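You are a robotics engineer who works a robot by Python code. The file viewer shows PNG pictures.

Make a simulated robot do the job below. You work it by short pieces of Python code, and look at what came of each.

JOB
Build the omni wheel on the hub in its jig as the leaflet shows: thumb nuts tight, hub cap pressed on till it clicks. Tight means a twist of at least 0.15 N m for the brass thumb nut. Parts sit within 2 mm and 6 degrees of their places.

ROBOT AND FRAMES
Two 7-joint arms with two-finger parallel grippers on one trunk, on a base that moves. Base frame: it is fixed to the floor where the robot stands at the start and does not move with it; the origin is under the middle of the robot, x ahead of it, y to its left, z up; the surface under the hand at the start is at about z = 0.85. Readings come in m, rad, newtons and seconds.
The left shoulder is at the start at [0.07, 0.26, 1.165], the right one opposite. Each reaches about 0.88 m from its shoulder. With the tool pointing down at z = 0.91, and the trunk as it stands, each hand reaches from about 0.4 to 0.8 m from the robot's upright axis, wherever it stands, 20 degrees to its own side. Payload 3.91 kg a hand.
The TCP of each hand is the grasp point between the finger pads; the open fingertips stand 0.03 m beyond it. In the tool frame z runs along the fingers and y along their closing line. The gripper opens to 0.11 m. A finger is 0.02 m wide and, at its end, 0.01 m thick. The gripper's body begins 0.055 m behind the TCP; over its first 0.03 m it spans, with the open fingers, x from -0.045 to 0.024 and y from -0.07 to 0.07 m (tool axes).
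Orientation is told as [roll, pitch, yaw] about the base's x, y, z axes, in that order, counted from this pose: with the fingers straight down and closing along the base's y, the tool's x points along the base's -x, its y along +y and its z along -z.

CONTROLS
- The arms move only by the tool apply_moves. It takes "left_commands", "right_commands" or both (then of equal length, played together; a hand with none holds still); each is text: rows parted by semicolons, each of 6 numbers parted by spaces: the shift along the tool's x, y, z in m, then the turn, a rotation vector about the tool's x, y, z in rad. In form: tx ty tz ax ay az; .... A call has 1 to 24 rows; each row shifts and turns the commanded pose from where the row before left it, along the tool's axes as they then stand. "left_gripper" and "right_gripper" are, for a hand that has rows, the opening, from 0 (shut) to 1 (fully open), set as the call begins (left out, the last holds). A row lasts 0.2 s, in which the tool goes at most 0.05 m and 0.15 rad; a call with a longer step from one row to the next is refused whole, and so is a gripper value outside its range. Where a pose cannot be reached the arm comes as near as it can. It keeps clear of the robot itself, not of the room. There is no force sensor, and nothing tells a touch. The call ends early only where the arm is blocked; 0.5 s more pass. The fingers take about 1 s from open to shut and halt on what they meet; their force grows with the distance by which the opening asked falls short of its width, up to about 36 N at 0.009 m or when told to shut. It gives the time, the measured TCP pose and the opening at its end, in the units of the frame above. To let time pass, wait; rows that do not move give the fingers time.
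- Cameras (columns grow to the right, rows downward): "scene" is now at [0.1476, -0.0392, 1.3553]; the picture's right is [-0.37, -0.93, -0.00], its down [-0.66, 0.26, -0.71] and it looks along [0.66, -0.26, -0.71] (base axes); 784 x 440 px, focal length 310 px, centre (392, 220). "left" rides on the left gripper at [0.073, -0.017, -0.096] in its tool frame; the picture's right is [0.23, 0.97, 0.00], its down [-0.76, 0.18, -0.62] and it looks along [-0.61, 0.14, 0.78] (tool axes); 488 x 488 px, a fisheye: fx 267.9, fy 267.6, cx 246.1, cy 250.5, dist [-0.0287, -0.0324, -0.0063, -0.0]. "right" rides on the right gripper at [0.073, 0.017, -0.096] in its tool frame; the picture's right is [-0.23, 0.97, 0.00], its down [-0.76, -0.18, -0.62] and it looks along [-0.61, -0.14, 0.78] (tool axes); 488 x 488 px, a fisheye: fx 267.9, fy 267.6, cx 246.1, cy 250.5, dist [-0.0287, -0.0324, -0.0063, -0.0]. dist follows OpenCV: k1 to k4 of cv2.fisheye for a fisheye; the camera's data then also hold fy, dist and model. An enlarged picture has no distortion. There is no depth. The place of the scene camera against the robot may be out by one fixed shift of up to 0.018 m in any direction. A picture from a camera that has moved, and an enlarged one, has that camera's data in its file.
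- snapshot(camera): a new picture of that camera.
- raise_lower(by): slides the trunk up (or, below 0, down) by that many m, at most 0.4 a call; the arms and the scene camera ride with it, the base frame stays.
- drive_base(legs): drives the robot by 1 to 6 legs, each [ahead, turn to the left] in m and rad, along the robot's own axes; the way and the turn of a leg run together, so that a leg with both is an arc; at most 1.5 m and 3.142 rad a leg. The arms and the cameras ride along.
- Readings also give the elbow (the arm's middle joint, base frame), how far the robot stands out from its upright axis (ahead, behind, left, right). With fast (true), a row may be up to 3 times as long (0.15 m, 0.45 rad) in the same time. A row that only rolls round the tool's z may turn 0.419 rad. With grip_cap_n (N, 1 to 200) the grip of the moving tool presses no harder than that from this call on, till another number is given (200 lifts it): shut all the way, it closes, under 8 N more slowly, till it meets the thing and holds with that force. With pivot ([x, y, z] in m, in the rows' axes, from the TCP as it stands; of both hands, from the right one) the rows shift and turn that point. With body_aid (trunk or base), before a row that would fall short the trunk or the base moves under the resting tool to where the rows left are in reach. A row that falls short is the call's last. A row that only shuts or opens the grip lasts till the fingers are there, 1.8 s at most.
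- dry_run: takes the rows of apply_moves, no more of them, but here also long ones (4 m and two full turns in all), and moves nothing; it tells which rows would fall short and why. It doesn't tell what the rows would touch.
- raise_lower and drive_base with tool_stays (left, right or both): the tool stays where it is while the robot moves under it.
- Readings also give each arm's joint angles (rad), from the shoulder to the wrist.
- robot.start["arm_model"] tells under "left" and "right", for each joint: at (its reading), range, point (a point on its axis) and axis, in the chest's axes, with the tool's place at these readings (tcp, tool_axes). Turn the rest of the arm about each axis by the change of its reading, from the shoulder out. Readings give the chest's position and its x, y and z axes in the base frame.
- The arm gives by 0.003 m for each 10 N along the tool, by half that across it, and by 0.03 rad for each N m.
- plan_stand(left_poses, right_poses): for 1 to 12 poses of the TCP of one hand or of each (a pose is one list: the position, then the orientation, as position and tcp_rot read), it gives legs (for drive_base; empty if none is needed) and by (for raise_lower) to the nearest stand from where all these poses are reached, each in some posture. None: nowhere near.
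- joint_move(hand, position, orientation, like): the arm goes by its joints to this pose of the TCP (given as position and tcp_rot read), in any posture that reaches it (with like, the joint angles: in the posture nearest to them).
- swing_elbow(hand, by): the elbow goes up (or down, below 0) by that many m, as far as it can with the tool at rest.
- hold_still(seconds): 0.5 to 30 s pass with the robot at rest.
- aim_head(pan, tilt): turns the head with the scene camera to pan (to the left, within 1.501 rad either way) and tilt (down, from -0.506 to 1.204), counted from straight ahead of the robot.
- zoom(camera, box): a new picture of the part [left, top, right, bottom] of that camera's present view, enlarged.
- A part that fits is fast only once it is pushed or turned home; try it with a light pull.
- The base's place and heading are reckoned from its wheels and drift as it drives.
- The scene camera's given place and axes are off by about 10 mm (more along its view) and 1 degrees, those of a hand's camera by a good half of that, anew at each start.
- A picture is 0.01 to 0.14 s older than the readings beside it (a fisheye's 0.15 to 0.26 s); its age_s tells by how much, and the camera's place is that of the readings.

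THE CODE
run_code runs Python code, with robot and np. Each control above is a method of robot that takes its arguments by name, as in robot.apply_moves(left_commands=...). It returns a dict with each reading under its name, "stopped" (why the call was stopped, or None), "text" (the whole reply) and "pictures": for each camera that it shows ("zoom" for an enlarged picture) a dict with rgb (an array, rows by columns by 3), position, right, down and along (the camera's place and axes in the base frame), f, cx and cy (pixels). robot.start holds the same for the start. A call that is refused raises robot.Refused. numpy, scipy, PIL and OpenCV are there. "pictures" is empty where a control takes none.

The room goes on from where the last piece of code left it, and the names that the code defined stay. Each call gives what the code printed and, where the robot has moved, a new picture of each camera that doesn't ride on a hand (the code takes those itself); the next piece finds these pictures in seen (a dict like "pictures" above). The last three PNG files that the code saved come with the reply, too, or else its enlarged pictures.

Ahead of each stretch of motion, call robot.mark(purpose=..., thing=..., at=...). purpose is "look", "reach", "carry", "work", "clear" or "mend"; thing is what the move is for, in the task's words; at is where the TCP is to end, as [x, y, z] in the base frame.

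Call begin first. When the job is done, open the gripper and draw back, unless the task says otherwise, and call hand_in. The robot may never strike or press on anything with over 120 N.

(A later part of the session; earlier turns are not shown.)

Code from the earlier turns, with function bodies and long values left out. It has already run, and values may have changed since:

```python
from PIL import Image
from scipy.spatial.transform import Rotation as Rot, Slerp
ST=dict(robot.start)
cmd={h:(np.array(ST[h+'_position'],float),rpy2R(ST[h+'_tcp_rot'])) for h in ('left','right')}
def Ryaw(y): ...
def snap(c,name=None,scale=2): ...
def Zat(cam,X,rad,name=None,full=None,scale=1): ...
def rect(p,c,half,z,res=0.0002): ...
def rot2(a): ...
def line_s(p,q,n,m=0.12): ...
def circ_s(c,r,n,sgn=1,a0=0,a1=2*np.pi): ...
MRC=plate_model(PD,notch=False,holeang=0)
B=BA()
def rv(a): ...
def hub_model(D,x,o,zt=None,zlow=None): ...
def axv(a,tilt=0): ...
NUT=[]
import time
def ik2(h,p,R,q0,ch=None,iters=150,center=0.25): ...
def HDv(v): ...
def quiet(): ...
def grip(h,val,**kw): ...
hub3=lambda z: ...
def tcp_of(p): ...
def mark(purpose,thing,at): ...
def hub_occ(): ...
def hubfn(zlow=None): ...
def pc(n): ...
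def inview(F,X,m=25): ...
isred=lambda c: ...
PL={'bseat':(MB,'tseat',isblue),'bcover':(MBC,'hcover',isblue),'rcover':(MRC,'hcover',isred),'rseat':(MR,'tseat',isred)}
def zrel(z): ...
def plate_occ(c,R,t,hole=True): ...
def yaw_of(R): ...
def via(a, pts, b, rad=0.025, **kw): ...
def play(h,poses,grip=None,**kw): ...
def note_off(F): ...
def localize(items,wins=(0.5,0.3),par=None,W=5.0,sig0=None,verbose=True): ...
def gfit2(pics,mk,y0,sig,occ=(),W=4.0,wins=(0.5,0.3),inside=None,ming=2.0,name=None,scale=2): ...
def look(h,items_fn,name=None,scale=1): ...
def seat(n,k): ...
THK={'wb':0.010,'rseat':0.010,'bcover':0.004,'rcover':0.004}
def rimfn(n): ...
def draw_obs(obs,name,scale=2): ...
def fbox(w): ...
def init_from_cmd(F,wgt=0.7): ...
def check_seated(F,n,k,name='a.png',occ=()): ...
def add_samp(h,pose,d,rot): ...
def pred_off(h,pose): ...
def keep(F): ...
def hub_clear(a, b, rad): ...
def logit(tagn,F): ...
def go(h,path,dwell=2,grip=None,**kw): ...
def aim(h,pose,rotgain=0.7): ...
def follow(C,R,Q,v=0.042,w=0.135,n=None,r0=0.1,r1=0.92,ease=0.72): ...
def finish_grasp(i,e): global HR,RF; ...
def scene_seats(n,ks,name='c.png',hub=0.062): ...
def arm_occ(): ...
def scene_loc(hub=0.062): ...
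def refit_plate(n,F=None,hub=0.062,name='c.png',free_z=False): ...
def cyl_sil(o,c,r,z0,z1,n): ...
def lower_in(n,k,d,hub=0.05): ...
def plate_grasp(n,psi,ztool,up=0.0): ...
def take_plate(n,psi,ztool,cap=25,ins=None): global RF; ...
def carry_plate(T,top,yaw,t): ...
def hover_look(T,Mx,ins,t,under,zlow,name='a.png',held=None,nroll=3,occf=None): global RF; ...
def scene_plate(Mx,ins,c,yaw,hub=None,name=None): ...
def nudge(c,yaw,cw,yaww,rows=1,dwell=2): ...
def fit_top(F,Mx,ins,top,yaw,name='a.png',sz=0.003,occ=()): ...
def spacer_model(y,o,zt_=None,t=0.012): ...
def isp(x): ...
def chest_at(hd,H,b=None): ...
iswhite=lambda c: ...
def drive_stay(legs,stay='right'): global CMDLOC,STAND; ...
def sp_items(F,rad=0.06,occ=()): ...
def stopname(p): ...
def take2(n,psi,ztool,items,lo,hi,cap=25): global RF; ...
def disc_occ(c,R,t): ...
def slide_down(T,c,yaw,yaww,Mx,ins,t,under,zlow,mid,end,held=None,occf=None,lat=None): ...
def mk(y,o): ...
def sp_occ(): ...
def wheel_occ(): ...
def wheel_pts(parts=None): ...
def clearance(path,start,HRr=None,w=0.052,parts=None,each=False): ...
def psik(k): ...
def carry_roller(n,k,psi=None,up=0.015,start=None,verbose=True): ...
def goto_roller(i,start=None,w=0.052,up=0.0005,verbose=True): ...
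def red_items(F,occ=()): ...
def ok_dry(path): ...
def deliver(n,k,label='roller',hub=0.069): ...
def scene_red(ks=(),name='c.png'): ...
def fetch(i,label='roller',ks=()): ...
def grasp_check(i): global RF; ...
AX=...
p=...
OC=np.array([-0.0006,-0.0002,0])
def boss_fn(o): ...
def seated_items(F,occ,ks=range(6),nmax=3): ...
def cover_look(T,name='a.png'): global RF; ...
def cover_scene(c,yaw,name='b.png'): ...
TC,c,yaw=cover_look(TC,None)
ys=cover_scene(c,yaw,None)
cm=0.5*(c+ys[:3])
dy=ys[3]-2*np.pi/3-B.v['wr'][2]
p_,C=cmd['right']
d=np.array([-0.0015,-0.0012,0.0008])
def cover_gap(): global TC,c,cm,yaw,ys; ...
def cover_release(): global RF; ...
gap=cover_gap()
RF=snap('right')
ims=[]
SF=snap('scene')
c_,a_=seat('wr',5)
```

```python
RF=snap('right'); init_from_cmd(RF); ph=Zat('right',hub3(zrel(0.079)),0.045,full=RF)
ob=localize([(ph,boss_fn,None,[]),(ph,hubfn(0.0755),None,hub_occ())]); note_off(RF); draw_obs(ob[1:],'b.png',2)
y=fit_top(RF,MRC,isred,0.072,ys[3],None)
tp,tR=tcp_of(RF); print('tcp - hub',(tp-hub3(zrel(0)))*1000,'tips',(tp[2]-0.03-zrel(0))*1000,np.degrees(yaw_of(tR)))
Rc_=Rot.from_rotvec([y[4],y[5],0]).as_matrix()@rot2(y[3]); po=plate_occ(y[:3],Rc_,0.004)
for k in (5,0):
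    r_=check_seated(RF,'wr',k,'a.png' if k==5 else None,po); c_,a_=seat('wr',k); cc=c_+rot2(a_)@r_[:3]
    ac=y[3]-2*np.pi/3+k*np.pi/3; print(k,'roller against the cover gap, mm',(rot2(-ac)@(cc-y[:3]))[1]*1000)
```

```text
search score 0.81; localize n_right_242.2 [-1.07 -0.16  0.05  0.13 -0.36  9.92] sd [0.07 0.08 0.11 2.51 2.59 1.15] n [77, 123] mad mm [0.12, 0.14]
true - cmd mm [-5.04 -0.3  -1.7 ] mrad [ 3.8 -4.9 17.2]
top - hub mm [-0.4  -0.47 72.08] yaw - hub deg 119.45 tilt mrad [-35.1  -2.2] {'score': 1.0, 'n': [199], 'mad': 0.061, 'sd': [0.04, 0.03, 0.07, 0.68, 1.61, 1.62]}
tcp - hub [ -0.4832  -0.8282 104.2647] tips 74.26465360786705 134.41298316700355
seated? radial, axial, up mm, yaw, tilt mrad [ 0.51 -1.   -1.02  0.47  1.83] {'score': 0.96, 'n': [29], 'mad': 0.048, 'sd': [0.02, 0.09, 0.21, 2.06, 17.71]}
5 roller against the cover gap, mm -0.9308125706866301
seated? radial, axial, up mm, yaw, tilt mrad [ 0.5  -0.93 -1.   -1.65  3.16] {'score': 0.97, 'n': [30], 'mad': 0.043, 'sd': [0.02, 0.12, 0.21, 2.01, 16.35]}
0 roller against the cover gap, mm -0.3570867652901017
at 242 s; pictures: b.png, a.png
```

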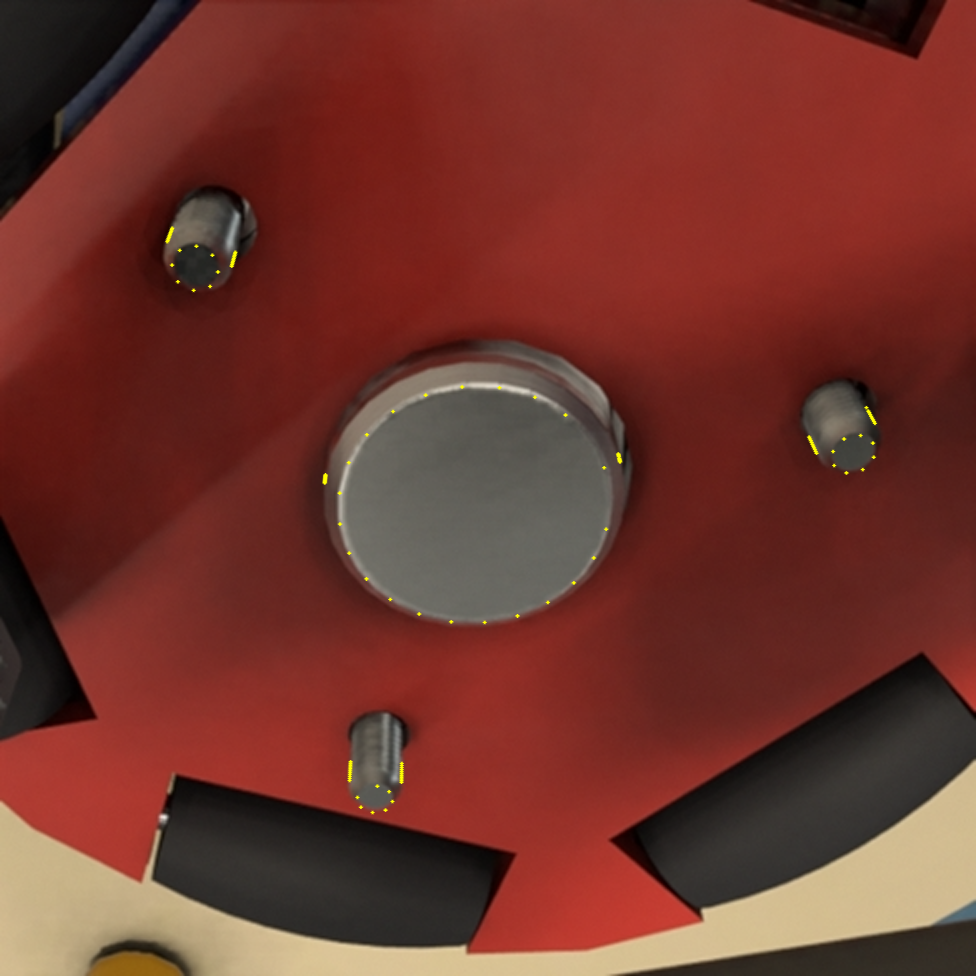

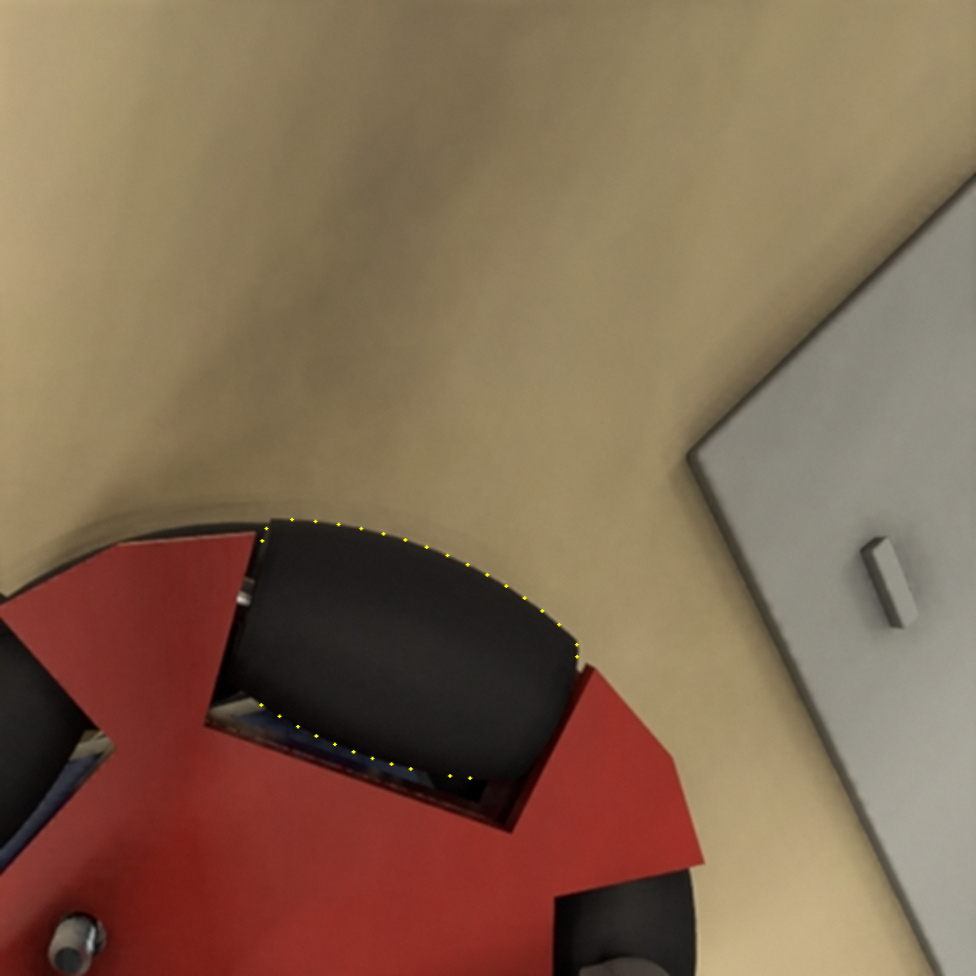

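```python
def rollz(C,a): return C@rv(np.array([0,0,-a]))     # a>0: anticlockwise seen from above
p_,C=cmd['right']; up=p_+[0,0,0.007]; a0=np.radians(59.0)
rows=[(up,C),(up,C)]+[(up,rollz(C,a0*s)) for s in(0.15,0.45,0.8,1.0)]
C1=rows[-1][1]; dn=p_+[0,0,-0.0025]
rows+=[(up,C1),(p_+[0,0,0.001],C1),(dn,C1),(dn,C1),(dn,C1),(dn,rollz(C1,0.017)),(dn,rollz(C1,0.034)),(dn,rollz(C1,0.05))]
print(np.degrees(yaw_of(C1)))
if ok_dry(rows):
    mark('mend','red cover',dn); go('right',rows,2)
    RF=snap('right'); init_from_cmd(RF); ph=Zat('right',hub3(zrel(0.079)),0.045,full=RF)
    ob=localize([(ph,boss_fn,None,[]),(ph,hubfn(0.0745),None,hub_occ())]); note_off(RF)
    y=fit_top(RF,MRC,isred,0.0705,ys[3],'a.png')
    tp,tR=tcp_of(RF); print('tcp - hub',(tp-hub3(zrel(0)))*1000,'tips',(tp[2]-0.03-zrel(0))*1000,np.degrees(yaw_of(tR)))
```

```text
-167.5700260510904
right t=245.5 pos [ 0.5158 -0.2826  0.9555] rpy [-0.001  0.001 -2.866] err mm [-3.0675  0.1571  1.7499] rot err [0.0044 0.0011 0.0057] w 0.11 q [1.201, 0.756, -1.874, 2.03, -1.168, -0.485, -0.131]
search score 0.73; localize n_right_245.5 [-2.53 -0.82 -1.68  0.49  0.29 -2.37] sd [0.08 0.07 0.1  2.55 2.6  0.79] n [78, 122] mad mm [0.12, 0.07]
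true - cmd mm [-5.6  -0.66  0.07] mrad [4.8 1.4 3.3]
top - hub mm [ 0.05  0.03 69.59] yaw - hub deg 121.22 tilt mrad [-1.   3.6] {'score': 0.96, 'n': [196], 'mad': 0.064, 'sd': [0.03, 0.04, 0.08, 0.72, 1.86, 1.86]}
tcp - hub [ -1.0498  -1.1892 103.5368] tips 73.53680391315054 -164.5152076498894
at 246 s; pictures: scene, a.png
```

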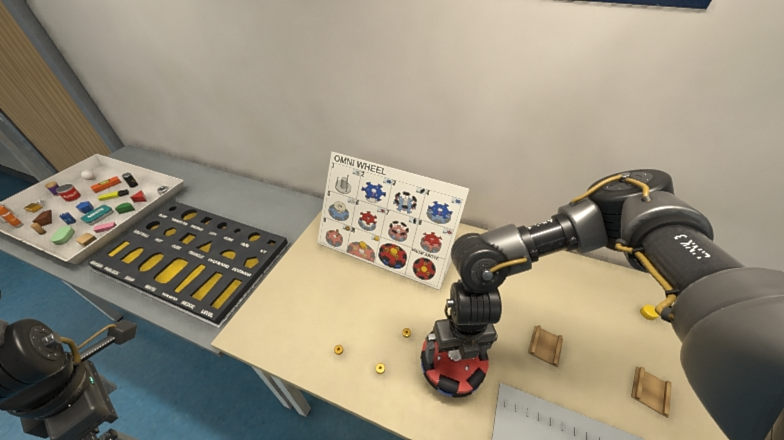

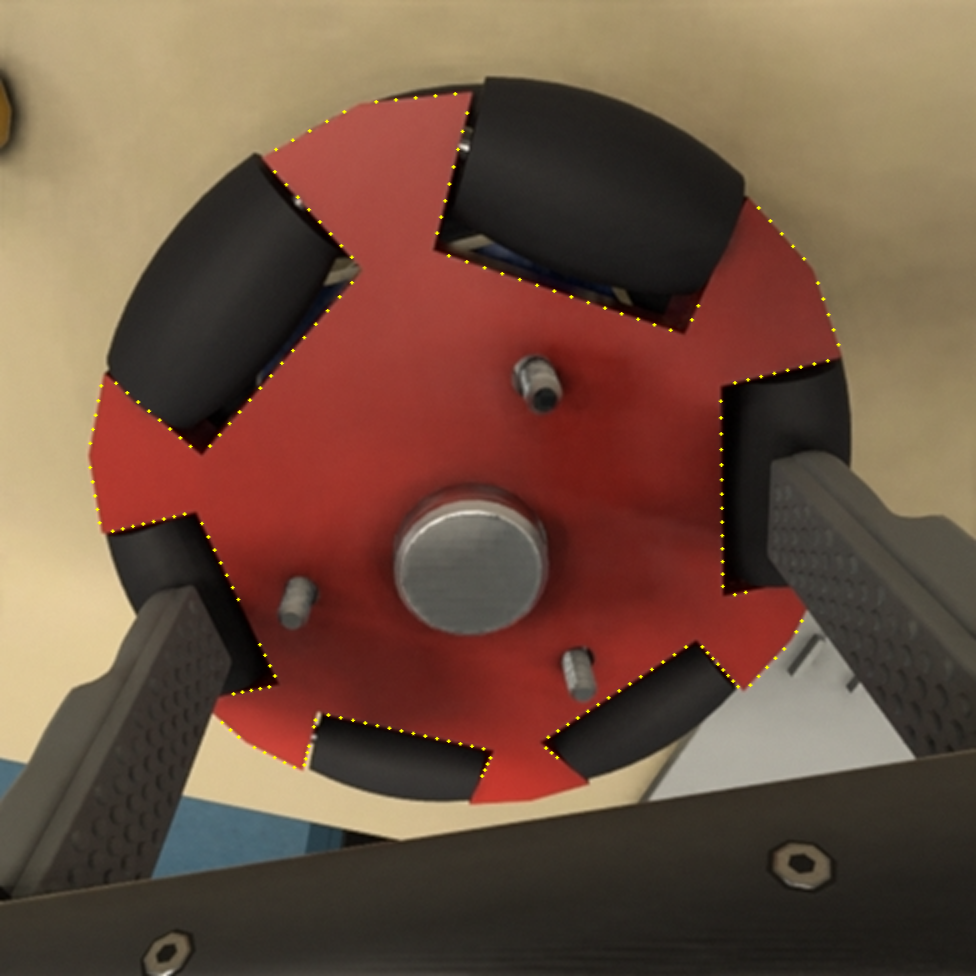

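```python
B.add('wrc',[y[0],y[1],y[3]],[.001,.001,.02]); B.add('hrc',[0.0696],[.001]); PL['wrc']=(MRC,'hrc',isred); THK['wrc']=0.014
def nut_model(y,o,R=0.011,hd=0.010,rh=None,Rm=None):
    # y: x, y, z of the top face, angle of a corner
    Rm=np.eye(3) if Rm is None else Rm; c=np.array(y[:3]); ol=(o-c)@Rm; L=[]
    V_=[R*np.array([np.cos(y[3]+k*np.pi/6),np.sin(y[3]+k*np.pi/6),0]) for k in range(13)]
    face=[np.dot(V_[k]+V_[k+1],ol-0.5*(V_[k]+V_[k+1]))>0 for k in range(12)]
    for k in range(12):
        L.append(line_s(V_[k]-[0,0,0.0003],V_[k+1]-[0,0,0.0003],3,0.0))
        L.append(line_s(V_[k]-[0,0,hd],V_[k+1]-[0,0,hd],3,0.0) if face[k] else line_s(V_[k]-[0,0,0.0003],V_[k+1]-[0,0,0.0003],3,0.0))
    ks=[k for k in range(12) if face[k]!=face[k-1]]; ks=(ks+[0,0])[:2]
    for k in ks: L.append(line_s(V_[k]-[0,0,hd*0.85],V_[k]-[0,0,hd*0.15],4,0.0))
    if rh: L.append(circ_s([0,0,0],rh,12,-1))
    return np.vstack([a[0] for a in L])@Rm.T+c,np.vstack([a[1] for a in L])@Rm.T
SF=snap('scene'); ao=arm_occ(); pw=Zat('scene',pc('wrc'),0.085,full=SF)
ob=localize([(pw,rimfn('wrc'),isred,ao+wheel_occ()),(pw,hubfn(0.0745),None,ao+hub_occ())])
PN=[Zat('scene',np.r_[NUT[j][:2],zrel(0.008)],0.02,full=SF) for j in range(3)]
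Image.fromarray(np.hstack([rect(PN[j],NUT[j],0.02,zrel(0.014),0.0001) for j in range(3)])).save('a.png')
Image.fromarray(np.hstack([rect(p,NUT[j],0.02,zrel(0.014),0.0001) for j in (1,2)])).save('b.png')
q0=np.array(ST['right_joint angles'])
for nm,P in [('nut%d'%j,np.r_[NUT[j][:2],0.886]) for j in range(3)]+[('stud%d'%k,hub3(0.962)+0.036*axv(B.v['hub'][2]+k*2*np.pi/3)) for k in range(3)]:
    q,err,mg,el=ik2('right',P,Ryaw(np.radians(195)),q0); print(nm,np.round(P,3),np.round(q,2),'yaw range deg',np.round(195+np.degrees(q[6]-3.0)),np.round(195+np.degrees(q[6]+3.0)),round(mg[:6].min(),2),round(err,4))
```

```text
search score 0.99; localize n_scene_245.5 [-0.59 -4.12 -0.95 -1.35 -1.04 -1.85] sd [1.12 1.09 0.7  1.46 1.63 0.92] n [109, 28] mad mm [0.12, 0.21]
nut0 [ 0.522 -0.01   0.886] [ 1.18 -0.02 -1.96  1.05 -1.05 -0.16 -0.22] yaw range deg 10.0 354.0 0.38 0.0
nut1 [ 0.489 -0.117  0.886] [ 1.19  0.24 -2.02  1.56 -1.02 -0.36 -0.03] yaw range deg 21.0 365.0 0.44 0.0
nut2 [ 0.585 -0.172  0.886] [ 1.2   0.42 -1.97  1.43 -0.98 -0.26 -0.34] yaw range deg 4.0 348.0 0.49 0.0
stud0 [ 0.549 -0.292  0.962] [ 1.35  0.77 -2.04  1.97 -1.04 -0.38 -0.2 ] yaw range deg 12.0 356.0 0.43 0.0
stud1 [ 0.505 -0.247  0.962] [ 1.36  0.6  -2.09  2.03 -1.05 -0.43  0.03] yaw range deg 25.0 369.0 0.41 0.0
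stud2 [ 0.489 -0.308  0.962] [ 1.3   0.76 -2.08  2.15 -1.06 -0.53 -0.03] yaw range deg 21.0 365.0 0.36 0.0
at 246 s; pictures: a.png, b.png
```

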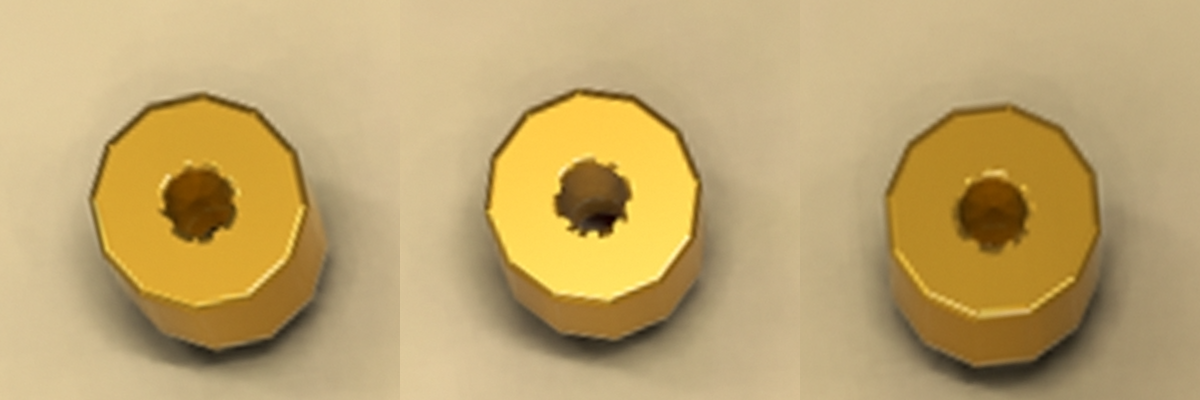

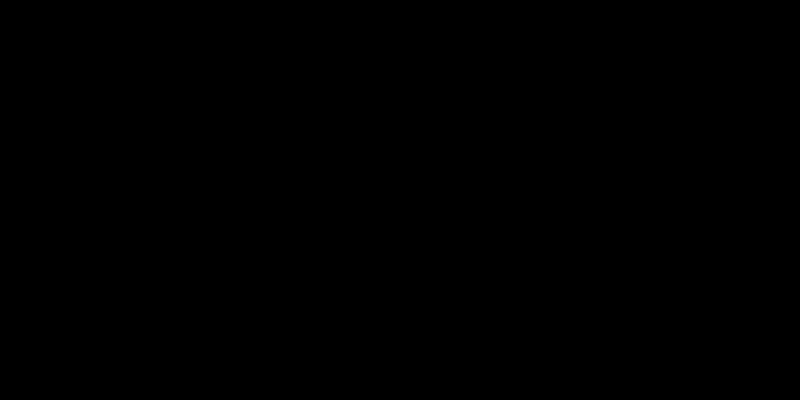

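```python
pr=Zat('right',np.r_[NUT[2][:2],zrel(0.008)],0.02,'b.png',full=RF,scale=2)
best=[]
for a in np.radians([0,10,20]):
    y_,q=gfit2([PN[2],pr],lambda y,o:nut_model(y,o,y[4],y[5]),[NUT[2][0]-0.0008,NUT[2][1]+0.0005,zrel(0.014),a,0.0109,0.0095],[.001,.001,.002,.1,.0003,.001],W=3.0)
    print(np.round(y_-[0,0,zrel(0),0,0,0],4),q); best.append((q['score'],y_))
y_=max(best,key=lambda b:b[0])[1]
y_,q=gfit2([PN[2],pr],lambda y,o:nut_model(y,o,y[4],y[5]),y_,[.0005,.0005,.001,.05,.0002,.0005],W=2.0,name='a.png'); print(np.round(y_-[0,0,zrel(0),0,0,0],4),q)
```

```text
[ 0.5831 -0.1715  0.015   0.0085  0.0106  0.0105] {'score': 0.58, 'n': [71, 78], 'mad': 0.153, 'sd': [0.03, 0.03, 0.08, 7.59, 0.02, 0.16]}
[ 0.5831 -0.1716  0.0145  0.1664  0.0107  0.01  ] {'score': 0.58, 'n': [74, 79], 'mad': 0.1, 'sd': [0.03, 0.03, 0.07, 7.55, 0.02, 0.15]}
[ 0.5832 -0.1717  0.0151  0.3515  0.0108  0.0109] {'score': 0.68, 'n': [78, 80], 'mad': 0.101, 'sd': [0.03, 0.03, 0.07, 7.18, 0.02, 0.14]}
[ 0.5832 -0.1717  0.0151  0.3509  0.0108  0.011 ] {'score': 0.76, 'n': [78, 79], 'mad': 0.087, 'sd': [0.03, 0.03, 0.07, 7.06, 0.02, 0.13]}
at 246 s; pictures: b.png
```

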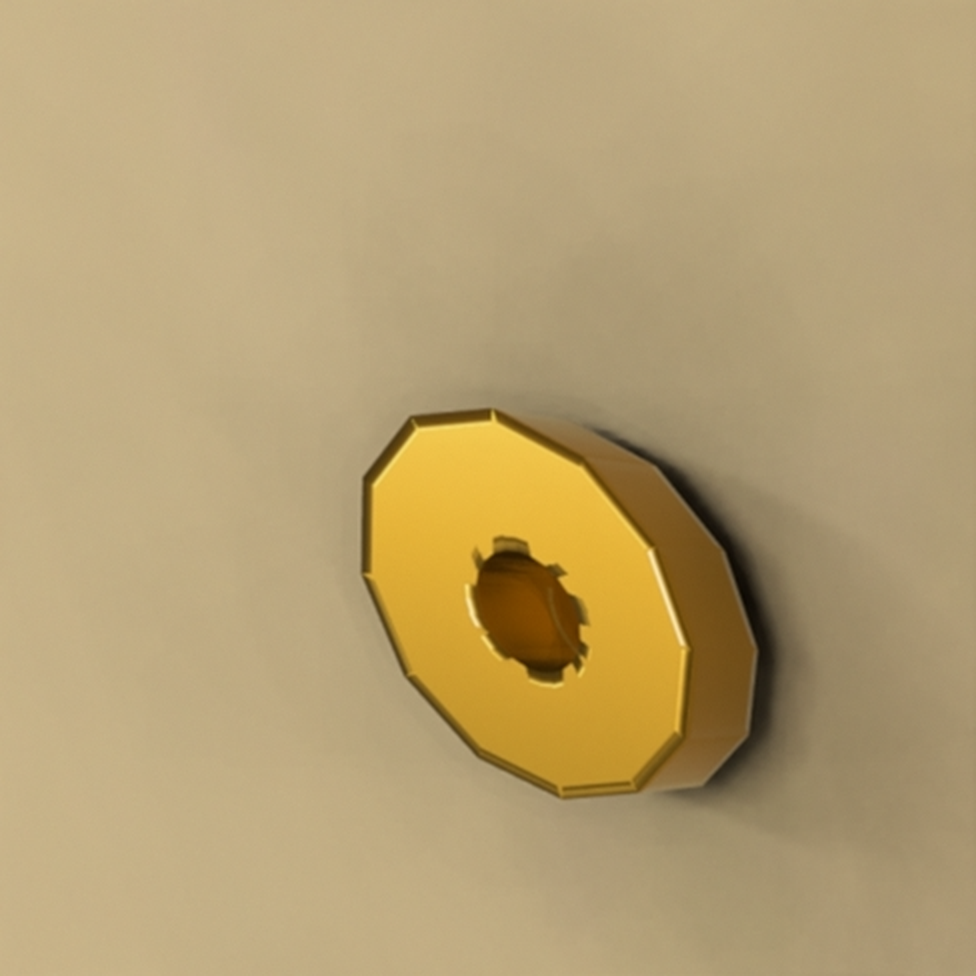

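```python
NR,NH,NTOP=0.0108,0.011,0.0151
NP={2:np.r_[y_[:2],zrel(NTOP),y_[3]]}
for j in (0,1):
    best=[]
    for a in np.radians([0,10,20]):
        yy,q=gfit2([PN[j]],lambda y,o:nut_model([y[0],y[1],zrel(NTOP),y[2]],o,NR,NH),[NUT[j][0]-0.0006,NUT[j][1]+0.0003,a],[.001,.001,.1],W=3.0); best.append((q['score'],yy))
    yy=max(best,key=lambda b:b[0])[1]; NP[j]=np.r_[yy[:2],zrel(NTOP),yy[2]]; print(j,NP[j],[b[0] for b in best])
NZ=0.0238; NOPEN=0.034/0.11
def nut_yaw(j,ref): a=NP[j][3]+np.radians(15); return ref+(a-ref+np.pi/12)%(np.pi/6)-np.pi/12
def nut_grasp(j,psi,up=0.0): return NP[j][:3]+[0,0,NZ+up],Ryaw(psi)
j=2; PSI=nut_yaw(j,np.radians(280)); print(np.degrees(PSI))
c,C=cmd['right']; lift=[(c+[0,0,0.009],C),(c+[0,0,0.02],C)]
g=aim('right',nut_grasp(j,PSI,0.014))
path=via(lift[-1],[np.r_[g[0][:2],0.982]],g,rad=0.02,r0=0.0,r1=0.8)
print(len(path),clearance(path,lift[-1],None,0.034,each=True),clearance(path[:4],lift[-1],None,0.07,each=True))
if ok_dry(lift+path):
    mark('clear','red cover',lift[-1][0]); play('right',lift)
    mark('reach','brass thumb nut',nut_grasp(j,PSI)[0]); go('right',path,2,grip=NOPEN)
    RF=snap('right','a.png',2)
```

```text
0 [ 0.5212 -0.0095  0.8654  0.0019] [0.72, 0.59, 0.65]
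1 [ 0.4889 -0.1168  0.8654  0.164 ] [0.57, 0.66, 0.57]
275.1042852711635
12 [np.float64(12.8), np.float64(12.2), np.float64(12.4), np.float64(14.0), np.float64(22.4), np.float64(26.1), np.float64(38.1), np.float64(42.0), np.float64(36.8), np.float64(33.8), np.float64(33.8), np.float64(33.5)] [np.float64(11.4), np.float64(11.8), np.float64(12.6), np.float64(13.6)]
right t=246.3 pos [ 0.5153 -0.2837  0.973 ] rpy [-0.003  0.003 -2.864] err mm [-3.5707 -0.9414 -0.7501] rot err [ 0.0068 -0.0003  0.0077] w 0.11 q [1.236, 0.768, -1.866, 2.086, -1.211, -0.469, -0.079]
right t=249.2 pos [ 0.5843 -0.1711  0.9034] rpy [ 0.005 -0.002 -1.479] err mm [-3.8026 -0.2255 -1.2929] rot err [ 0.0002 -0.0045  0.008 ] w 0.0347 q [1.246, 0.431, -1.99, 1.492, -0.995, -0.258, -1.682]
at 249 s; pictures: scene, a.png
```

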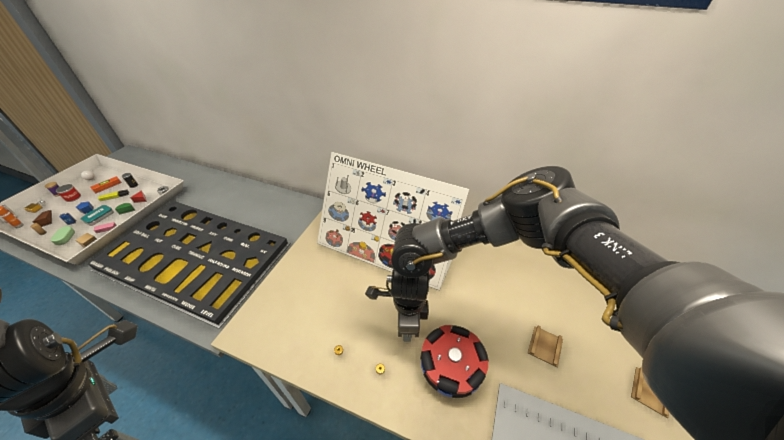

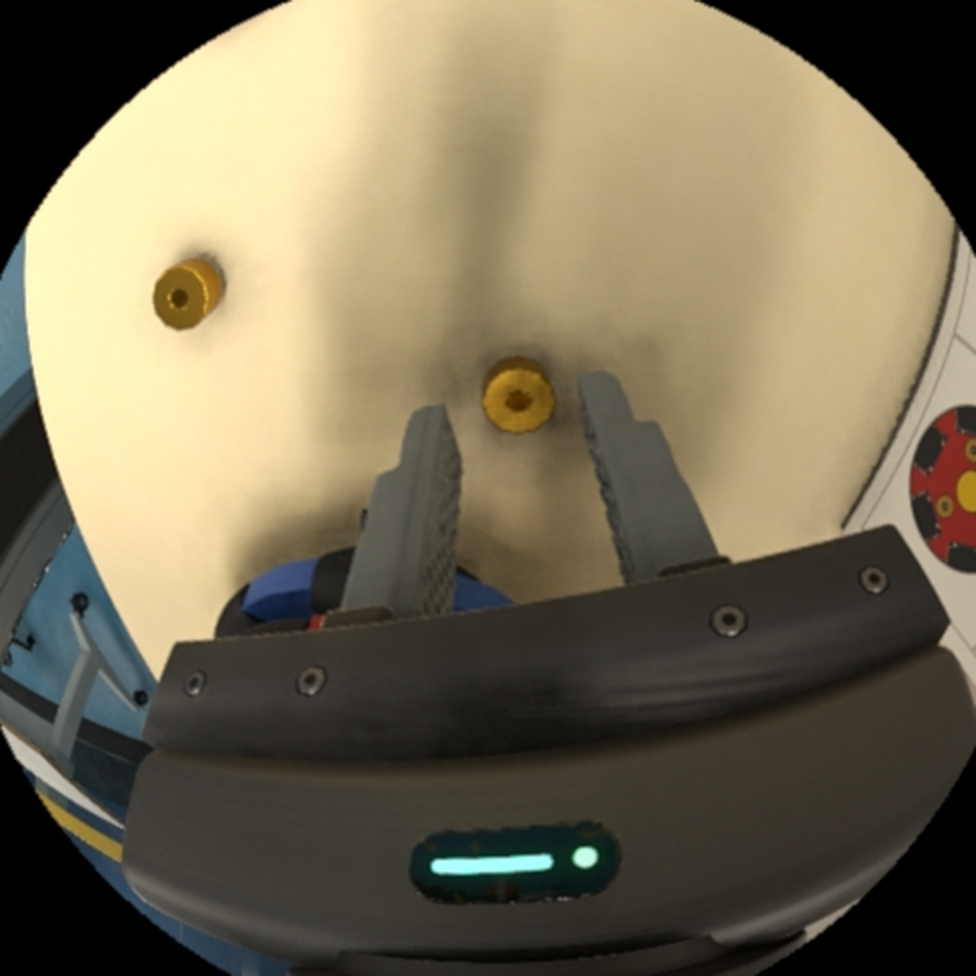

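```python
ONTABLE=[0,1,2]
def nut_items(F,occ=()):
    return [(Zat(F['cam'],NP[j][:3]-[0,0,0.005],0.018,full=F),(lambda o,j=j:nut_model(NP[j],o,NR,NH)),None,list(occ)) for j in ONTABLE if inview(F,NP[j][:3],15)]
RF,ob=look('right',nut_items,'a.png',2); keep(RF); tp,tR=tcp_of(RF); print('nut in tool',(NP[j][:3]-tp)@tR*1000,np.degrees(yaw_of(tR)-PSI))
SF=snap('scene'); ao=arm_occ(); pw=Zat('scene',pc('wrc'),0.085,'c.png',full=SF,scale=2); ph=Zat('scene',hub3(zrel(0.079)),0.045,full=SF)
ob=localize(nut_items(SF,ao)+[(ph,boss_fn,None,[])])
def mk(y,o): return hub_model(HDv(B.v),y,o,None,0.0745)
yh,q=gfit2([ph],mk,B.v['hub'].copy(),[.0005,.0005,.01],occ=hub_occ(),name='b.png',scale=2); print('hub moved',(yh-B.v['hub'])*1000,q)
y=fit_top(SF,MRC,isred,0.0696,B.v['wrc'][2],None)
```

```text
search score 0.49; localize n_right_249.2 [-2.25 -1.15  0.82 -0.65  2.31 -2.36] sd [0.09 0.15 0.14 2.39 2.04 0.92] n [80, 80] mad mm [0.07, 0.08]
true - cmd mm [-6.06 -1.37 -0.47] mrad [-0.5 -2.2  5.6]
nut in tool [ 0.5372  1.0241 38.8363] -360.1496988451921
search score 0.76; localize n_scene_249.2 [-0.98 -4.37 -1.12 -1.09 -1.52 -1.97] sd [0.99 1.04 0.43 1.22 1.32 0.58] n [76, 80, 0, 75] mad mm [0.11, 0.12, None, 0.08]
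hub moved [ 0.0128 -0.014   1.0846] {'score': 0.75, 'n': [123], 'mad': 0.06, 'sd': [0.03, 0.02, 0.67]}
top - hub mm [-0.46  0.18 70.68] yaw - hub deg 121.22 tilt mrad [ 0.5 -0.3] {'score': 1.03, 'n': [221], 'mad': 0.074, 'sd': [0.19, 0.08, 0.47, 0.82, 2.33, 2.38]}
at 249 s; pictures: a.png, c.png, b.png
```

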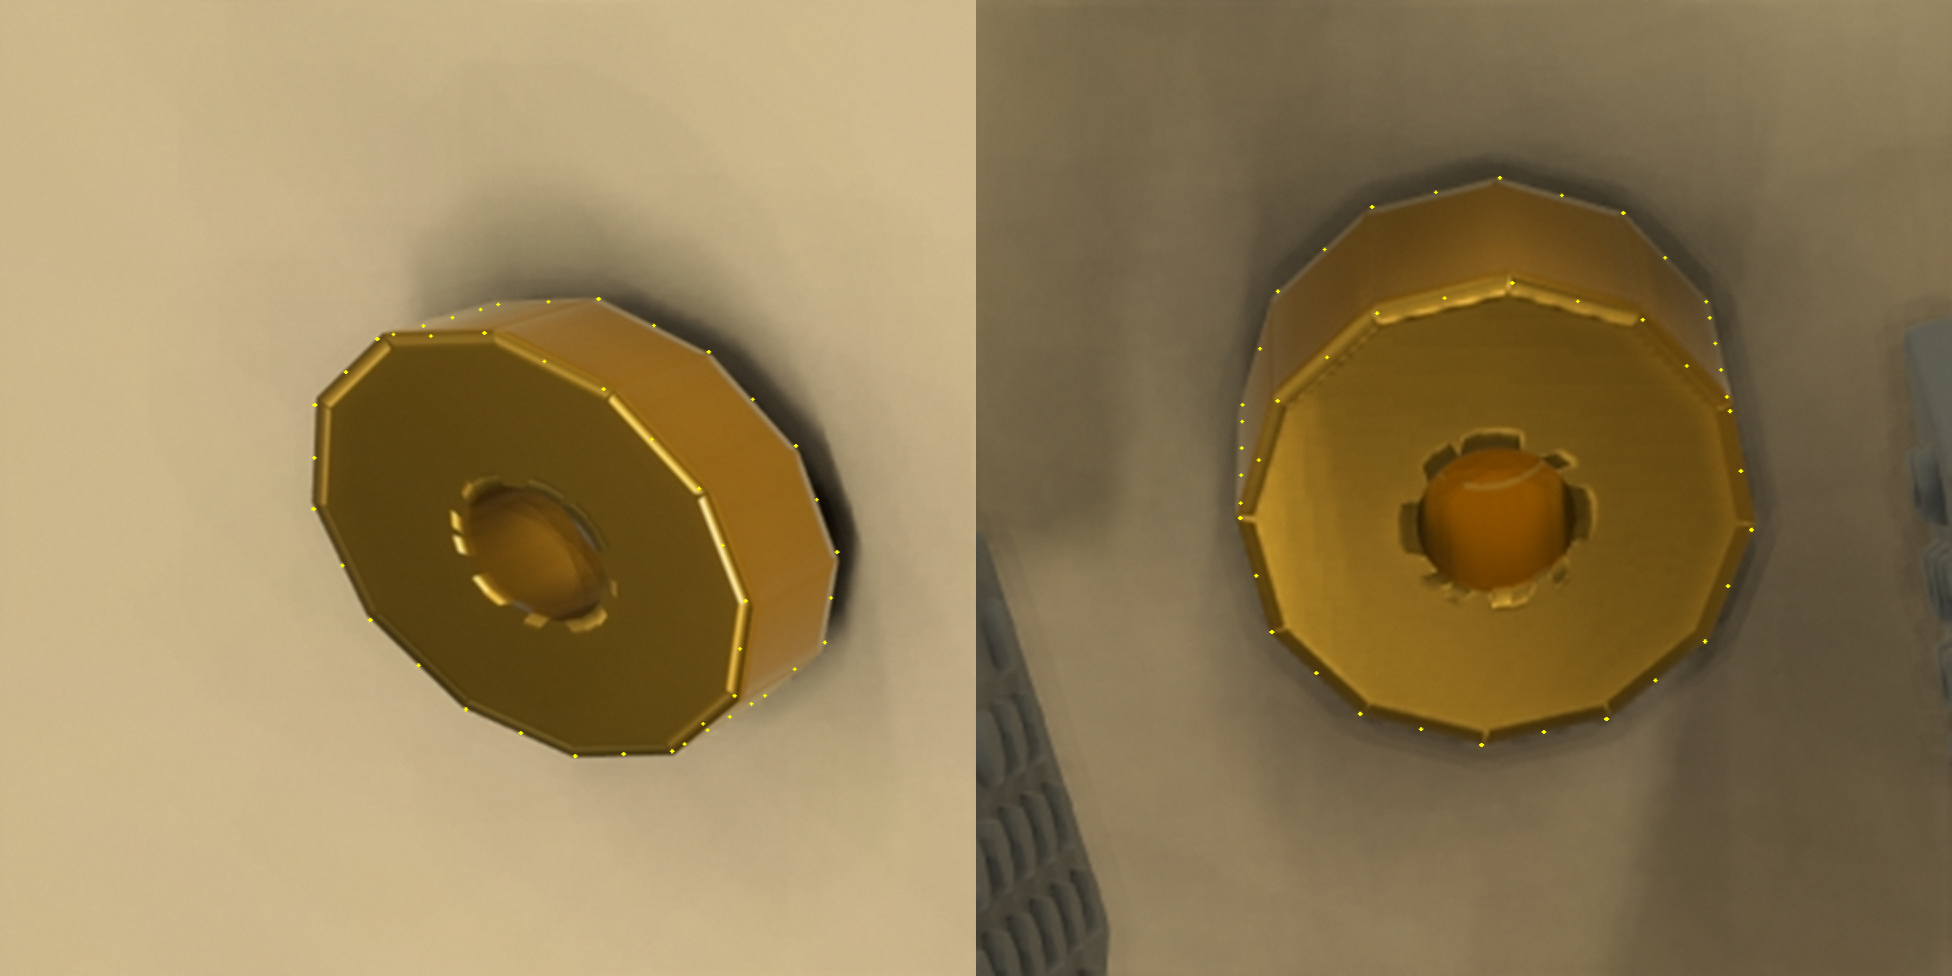

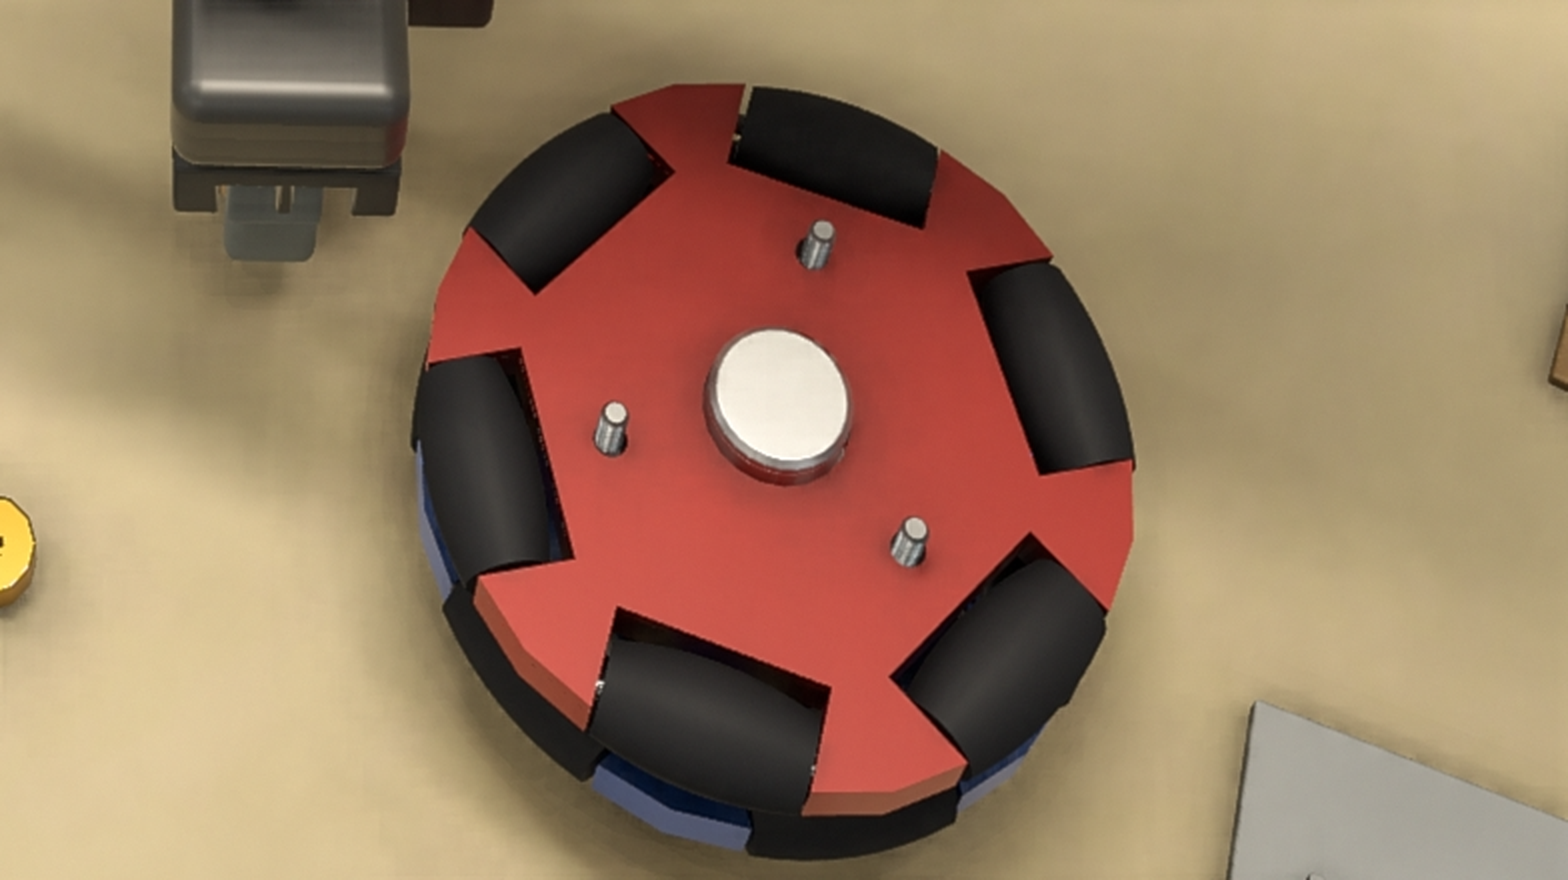

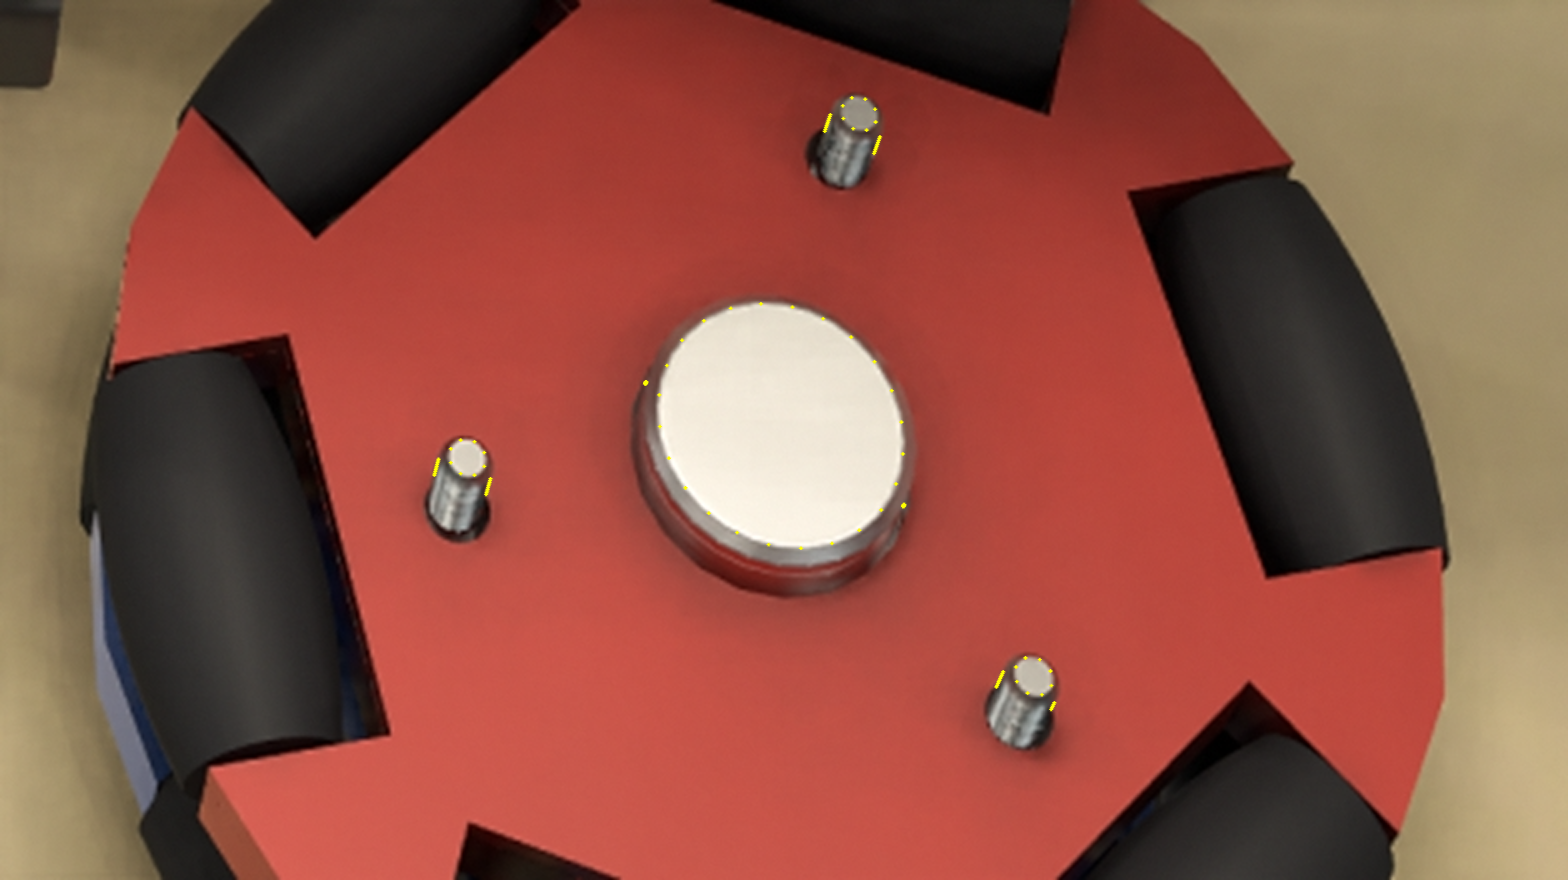

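```python
def held_nut(F,Y0,name=None,sig=(.001,.0004,.001,.03,.01,.01),occ=()):
    # Y: top centre in the tool frame, corner angle about the tool axis, two tilts
    tp,tR=tcp_of(F); Y0=np.array(Y0,float); Fl=np.diag([-1.,1,-1]); p=Zat(F['cam'],tp+tR@(Y0[:3]+[0,0,0.004]),0.018,full=F)
    mk=lambda y,o: nut_model([*(tp+tR@y[:3]),y[3]],o,NR,NH,None,tR@Fl@rv(np.array([y[4],y[5],0])))
    y,q=gfit2([p],mk,Y0,sig,name=name,W=3.0,occ=occ); print('held nut mm/mrad',np.round(y*1000,2),q); return y
def nut_down(j,PSI):
    global RF,HN
    tp,tR=tcp_of(RF); d=nut_grasp(j,PSI)[0]-tp; c,C=cmd['right']
    go('right',[(c+d*[1,1,0.6],C),(c+d,C)],2)
    for it in range(2):
        RF,ob=look('right',nut_items); keep(RF); tp,tR=tcp_of(RF); e=(NP[j][:3]-tp)@tR; print('nut in tool',e*1000)
        if 0.0228<e[2]<0.0255 and abs(e[0])<0.0016 and abs(e[1])<0.003: break
        if it==1: return False
        d=(nut_grasp(j,PSI)[0]-tp)*0.8; c,C=cmd['right']; go('right',[(c+d,C)],2)
    grip('right',0,grip_cap_n=20); w=ST['right_grip_width']
    RF=snap('right'); init_from_cmd(RF); HN=held_nut(RF,[e[0],0,e[2],np.pi/12,0,0],'a.png')
    ok=0.018<w<0.0225
    if ok: ONTABLE.remove(j)
    return ok
print(nut_down(j,PSI))
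```

```text
right t=250.1 pos [ 0.5843 -0.1693  0.8893] rpy [ 0.005 -0.004 -1.479] err mm [-4.8814  1.0363 -0.3583] rot err [-0.0018 -0.0047  0.008 ] w 0.0347 q [1.222, 0.415, -1.997, 1.447, -0.97, -0.257, -1.707]
search score 0.43; localize n_right_250.1 [-1.7  -2.02  1.52 -0.23  0.92 -3.13] sd [0.06 0.12 0.14 2.33 1.95 0.93] n [80, 79] mad mm [0.07, 0.11]
true - cmd mm [-6.58 -0.98  1.17] mrad [-2.1 -3.8  4.9]
nut in tool [-0.3325  0.3869 25.4422]
right t=251.5 pos [ 0.5844 -0.1693  0.8894] rpy [ 0.007 -0.003 -1.479] err mm [-4.7814  1.0361 -0.2583] rot err [-0.0007 -0.0066  0.008 ] w 0.0195 q [1.222, 0.415, -1.997, 1.447, -0.972, -0.257, -1.707]
held nut mm/mrad [ -1.43  -0.11  27.09 268.99  -0.91  -5.44] {'score': 0.38, 'n': [54], 'mad': 0.111, 'sd': [0.11, 0.04, 0.2, 7.13, 5.16, 4.13]}
True
at 251 s; pictures: scene, a.png
```

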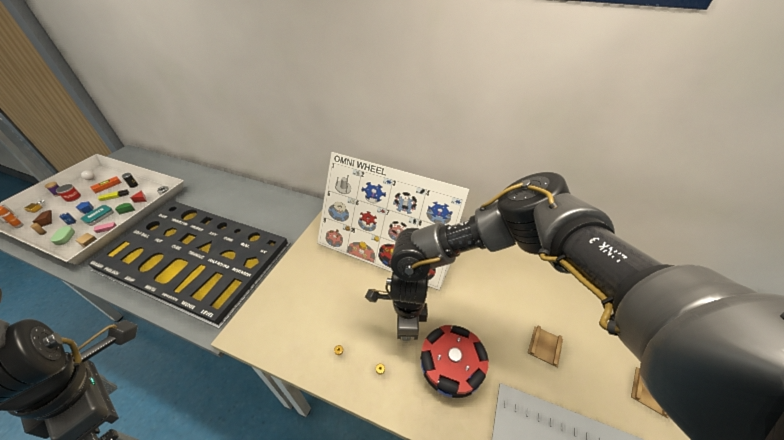

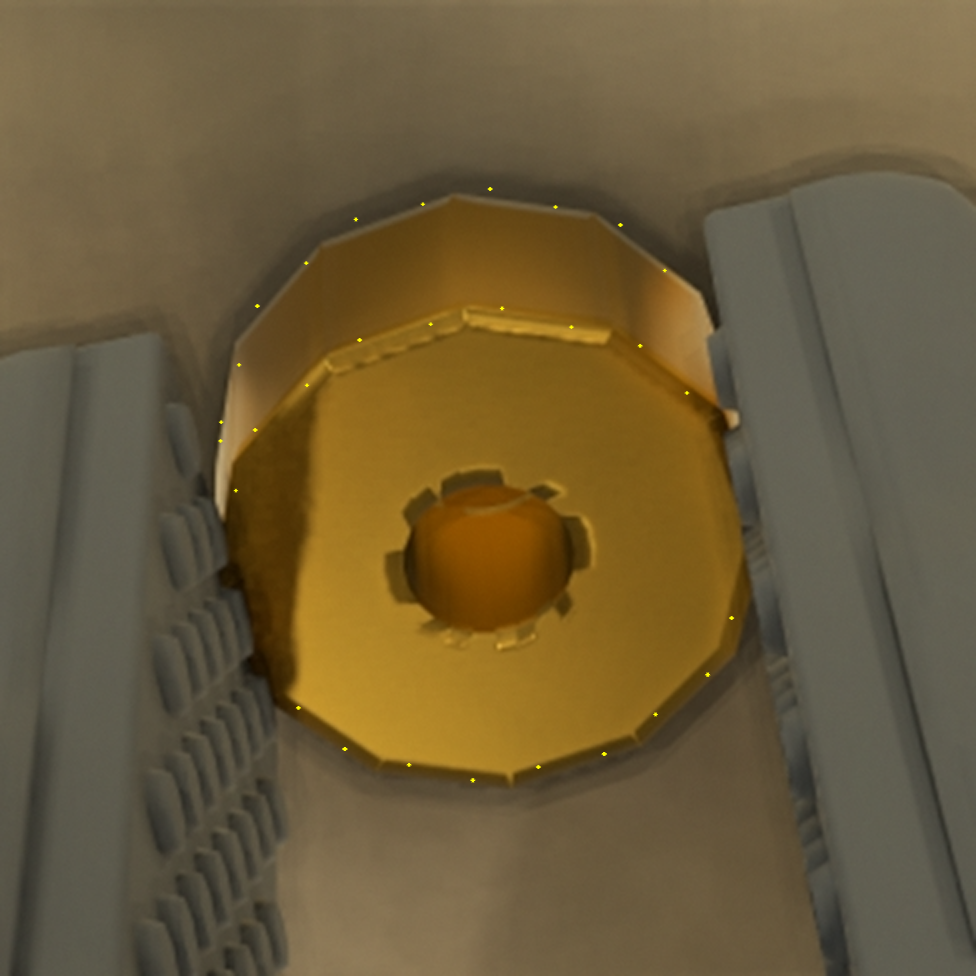

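```python
def held_nut(F,Y0,name=None,sig=(.0007,.0004,.0008,.06,.01,.01),occ=(),multi=True):
    tp,tR=tcp_of(F); Y0=np.array(Y0,float); Fl=np.diag([-1.,1,-1]); p=Zat(F['cam'],tp+tR@(Y0[:3]+[0,0,0.004]),0.018,full=F)
    mk=lambda y,o: nut_model([*(tp+tR@y[:3]),y[3]],o,NR,NH,None,tR@Fl@rv(np.array([y[4],y[5],0])))
    res=[]
    for da in (np.radians([0,10,-10]) if multi else [0]):
        y,q=gfit2([p],mk,Y0+[0,0,0,da,0,0],sig,W=3.0,occ=occ); res.append((q['score'],y))
    y=max(res,key=lambda r:r[0])[1]; y,q=gfit2([p],mk,np.r_[Y0[:3],y[3],Y0[4:]],np.array(sig)*[1,1,1,0.3,1,1],name=name,W=3.0,occ=occ)
    print('held nut mm',np.round(y[:3]*1000,2),'corner deg %.1f'%np.degrees(y[3]),'tilt mrad',np.round(y[4:]*1000,1),q,[r[0] for r in res]); return y
HN=held_nut(RF,[-0.0003,0,0.0254,np.pi/12,0,0],'a.png')
```

```text
held nut mm [-0.7  -0.06 25.44] corner deg 24.5 tilt mrad [  6.4 -11.4] {'score': 0.45, 'n': [56], 'mad': 0.07, 'sd': [0.1, 0.03, 0.18, 6.32, 4.87, 3.62]} [0.39, 0.47, 0.46]
at 251 s; pictures: a.png
```

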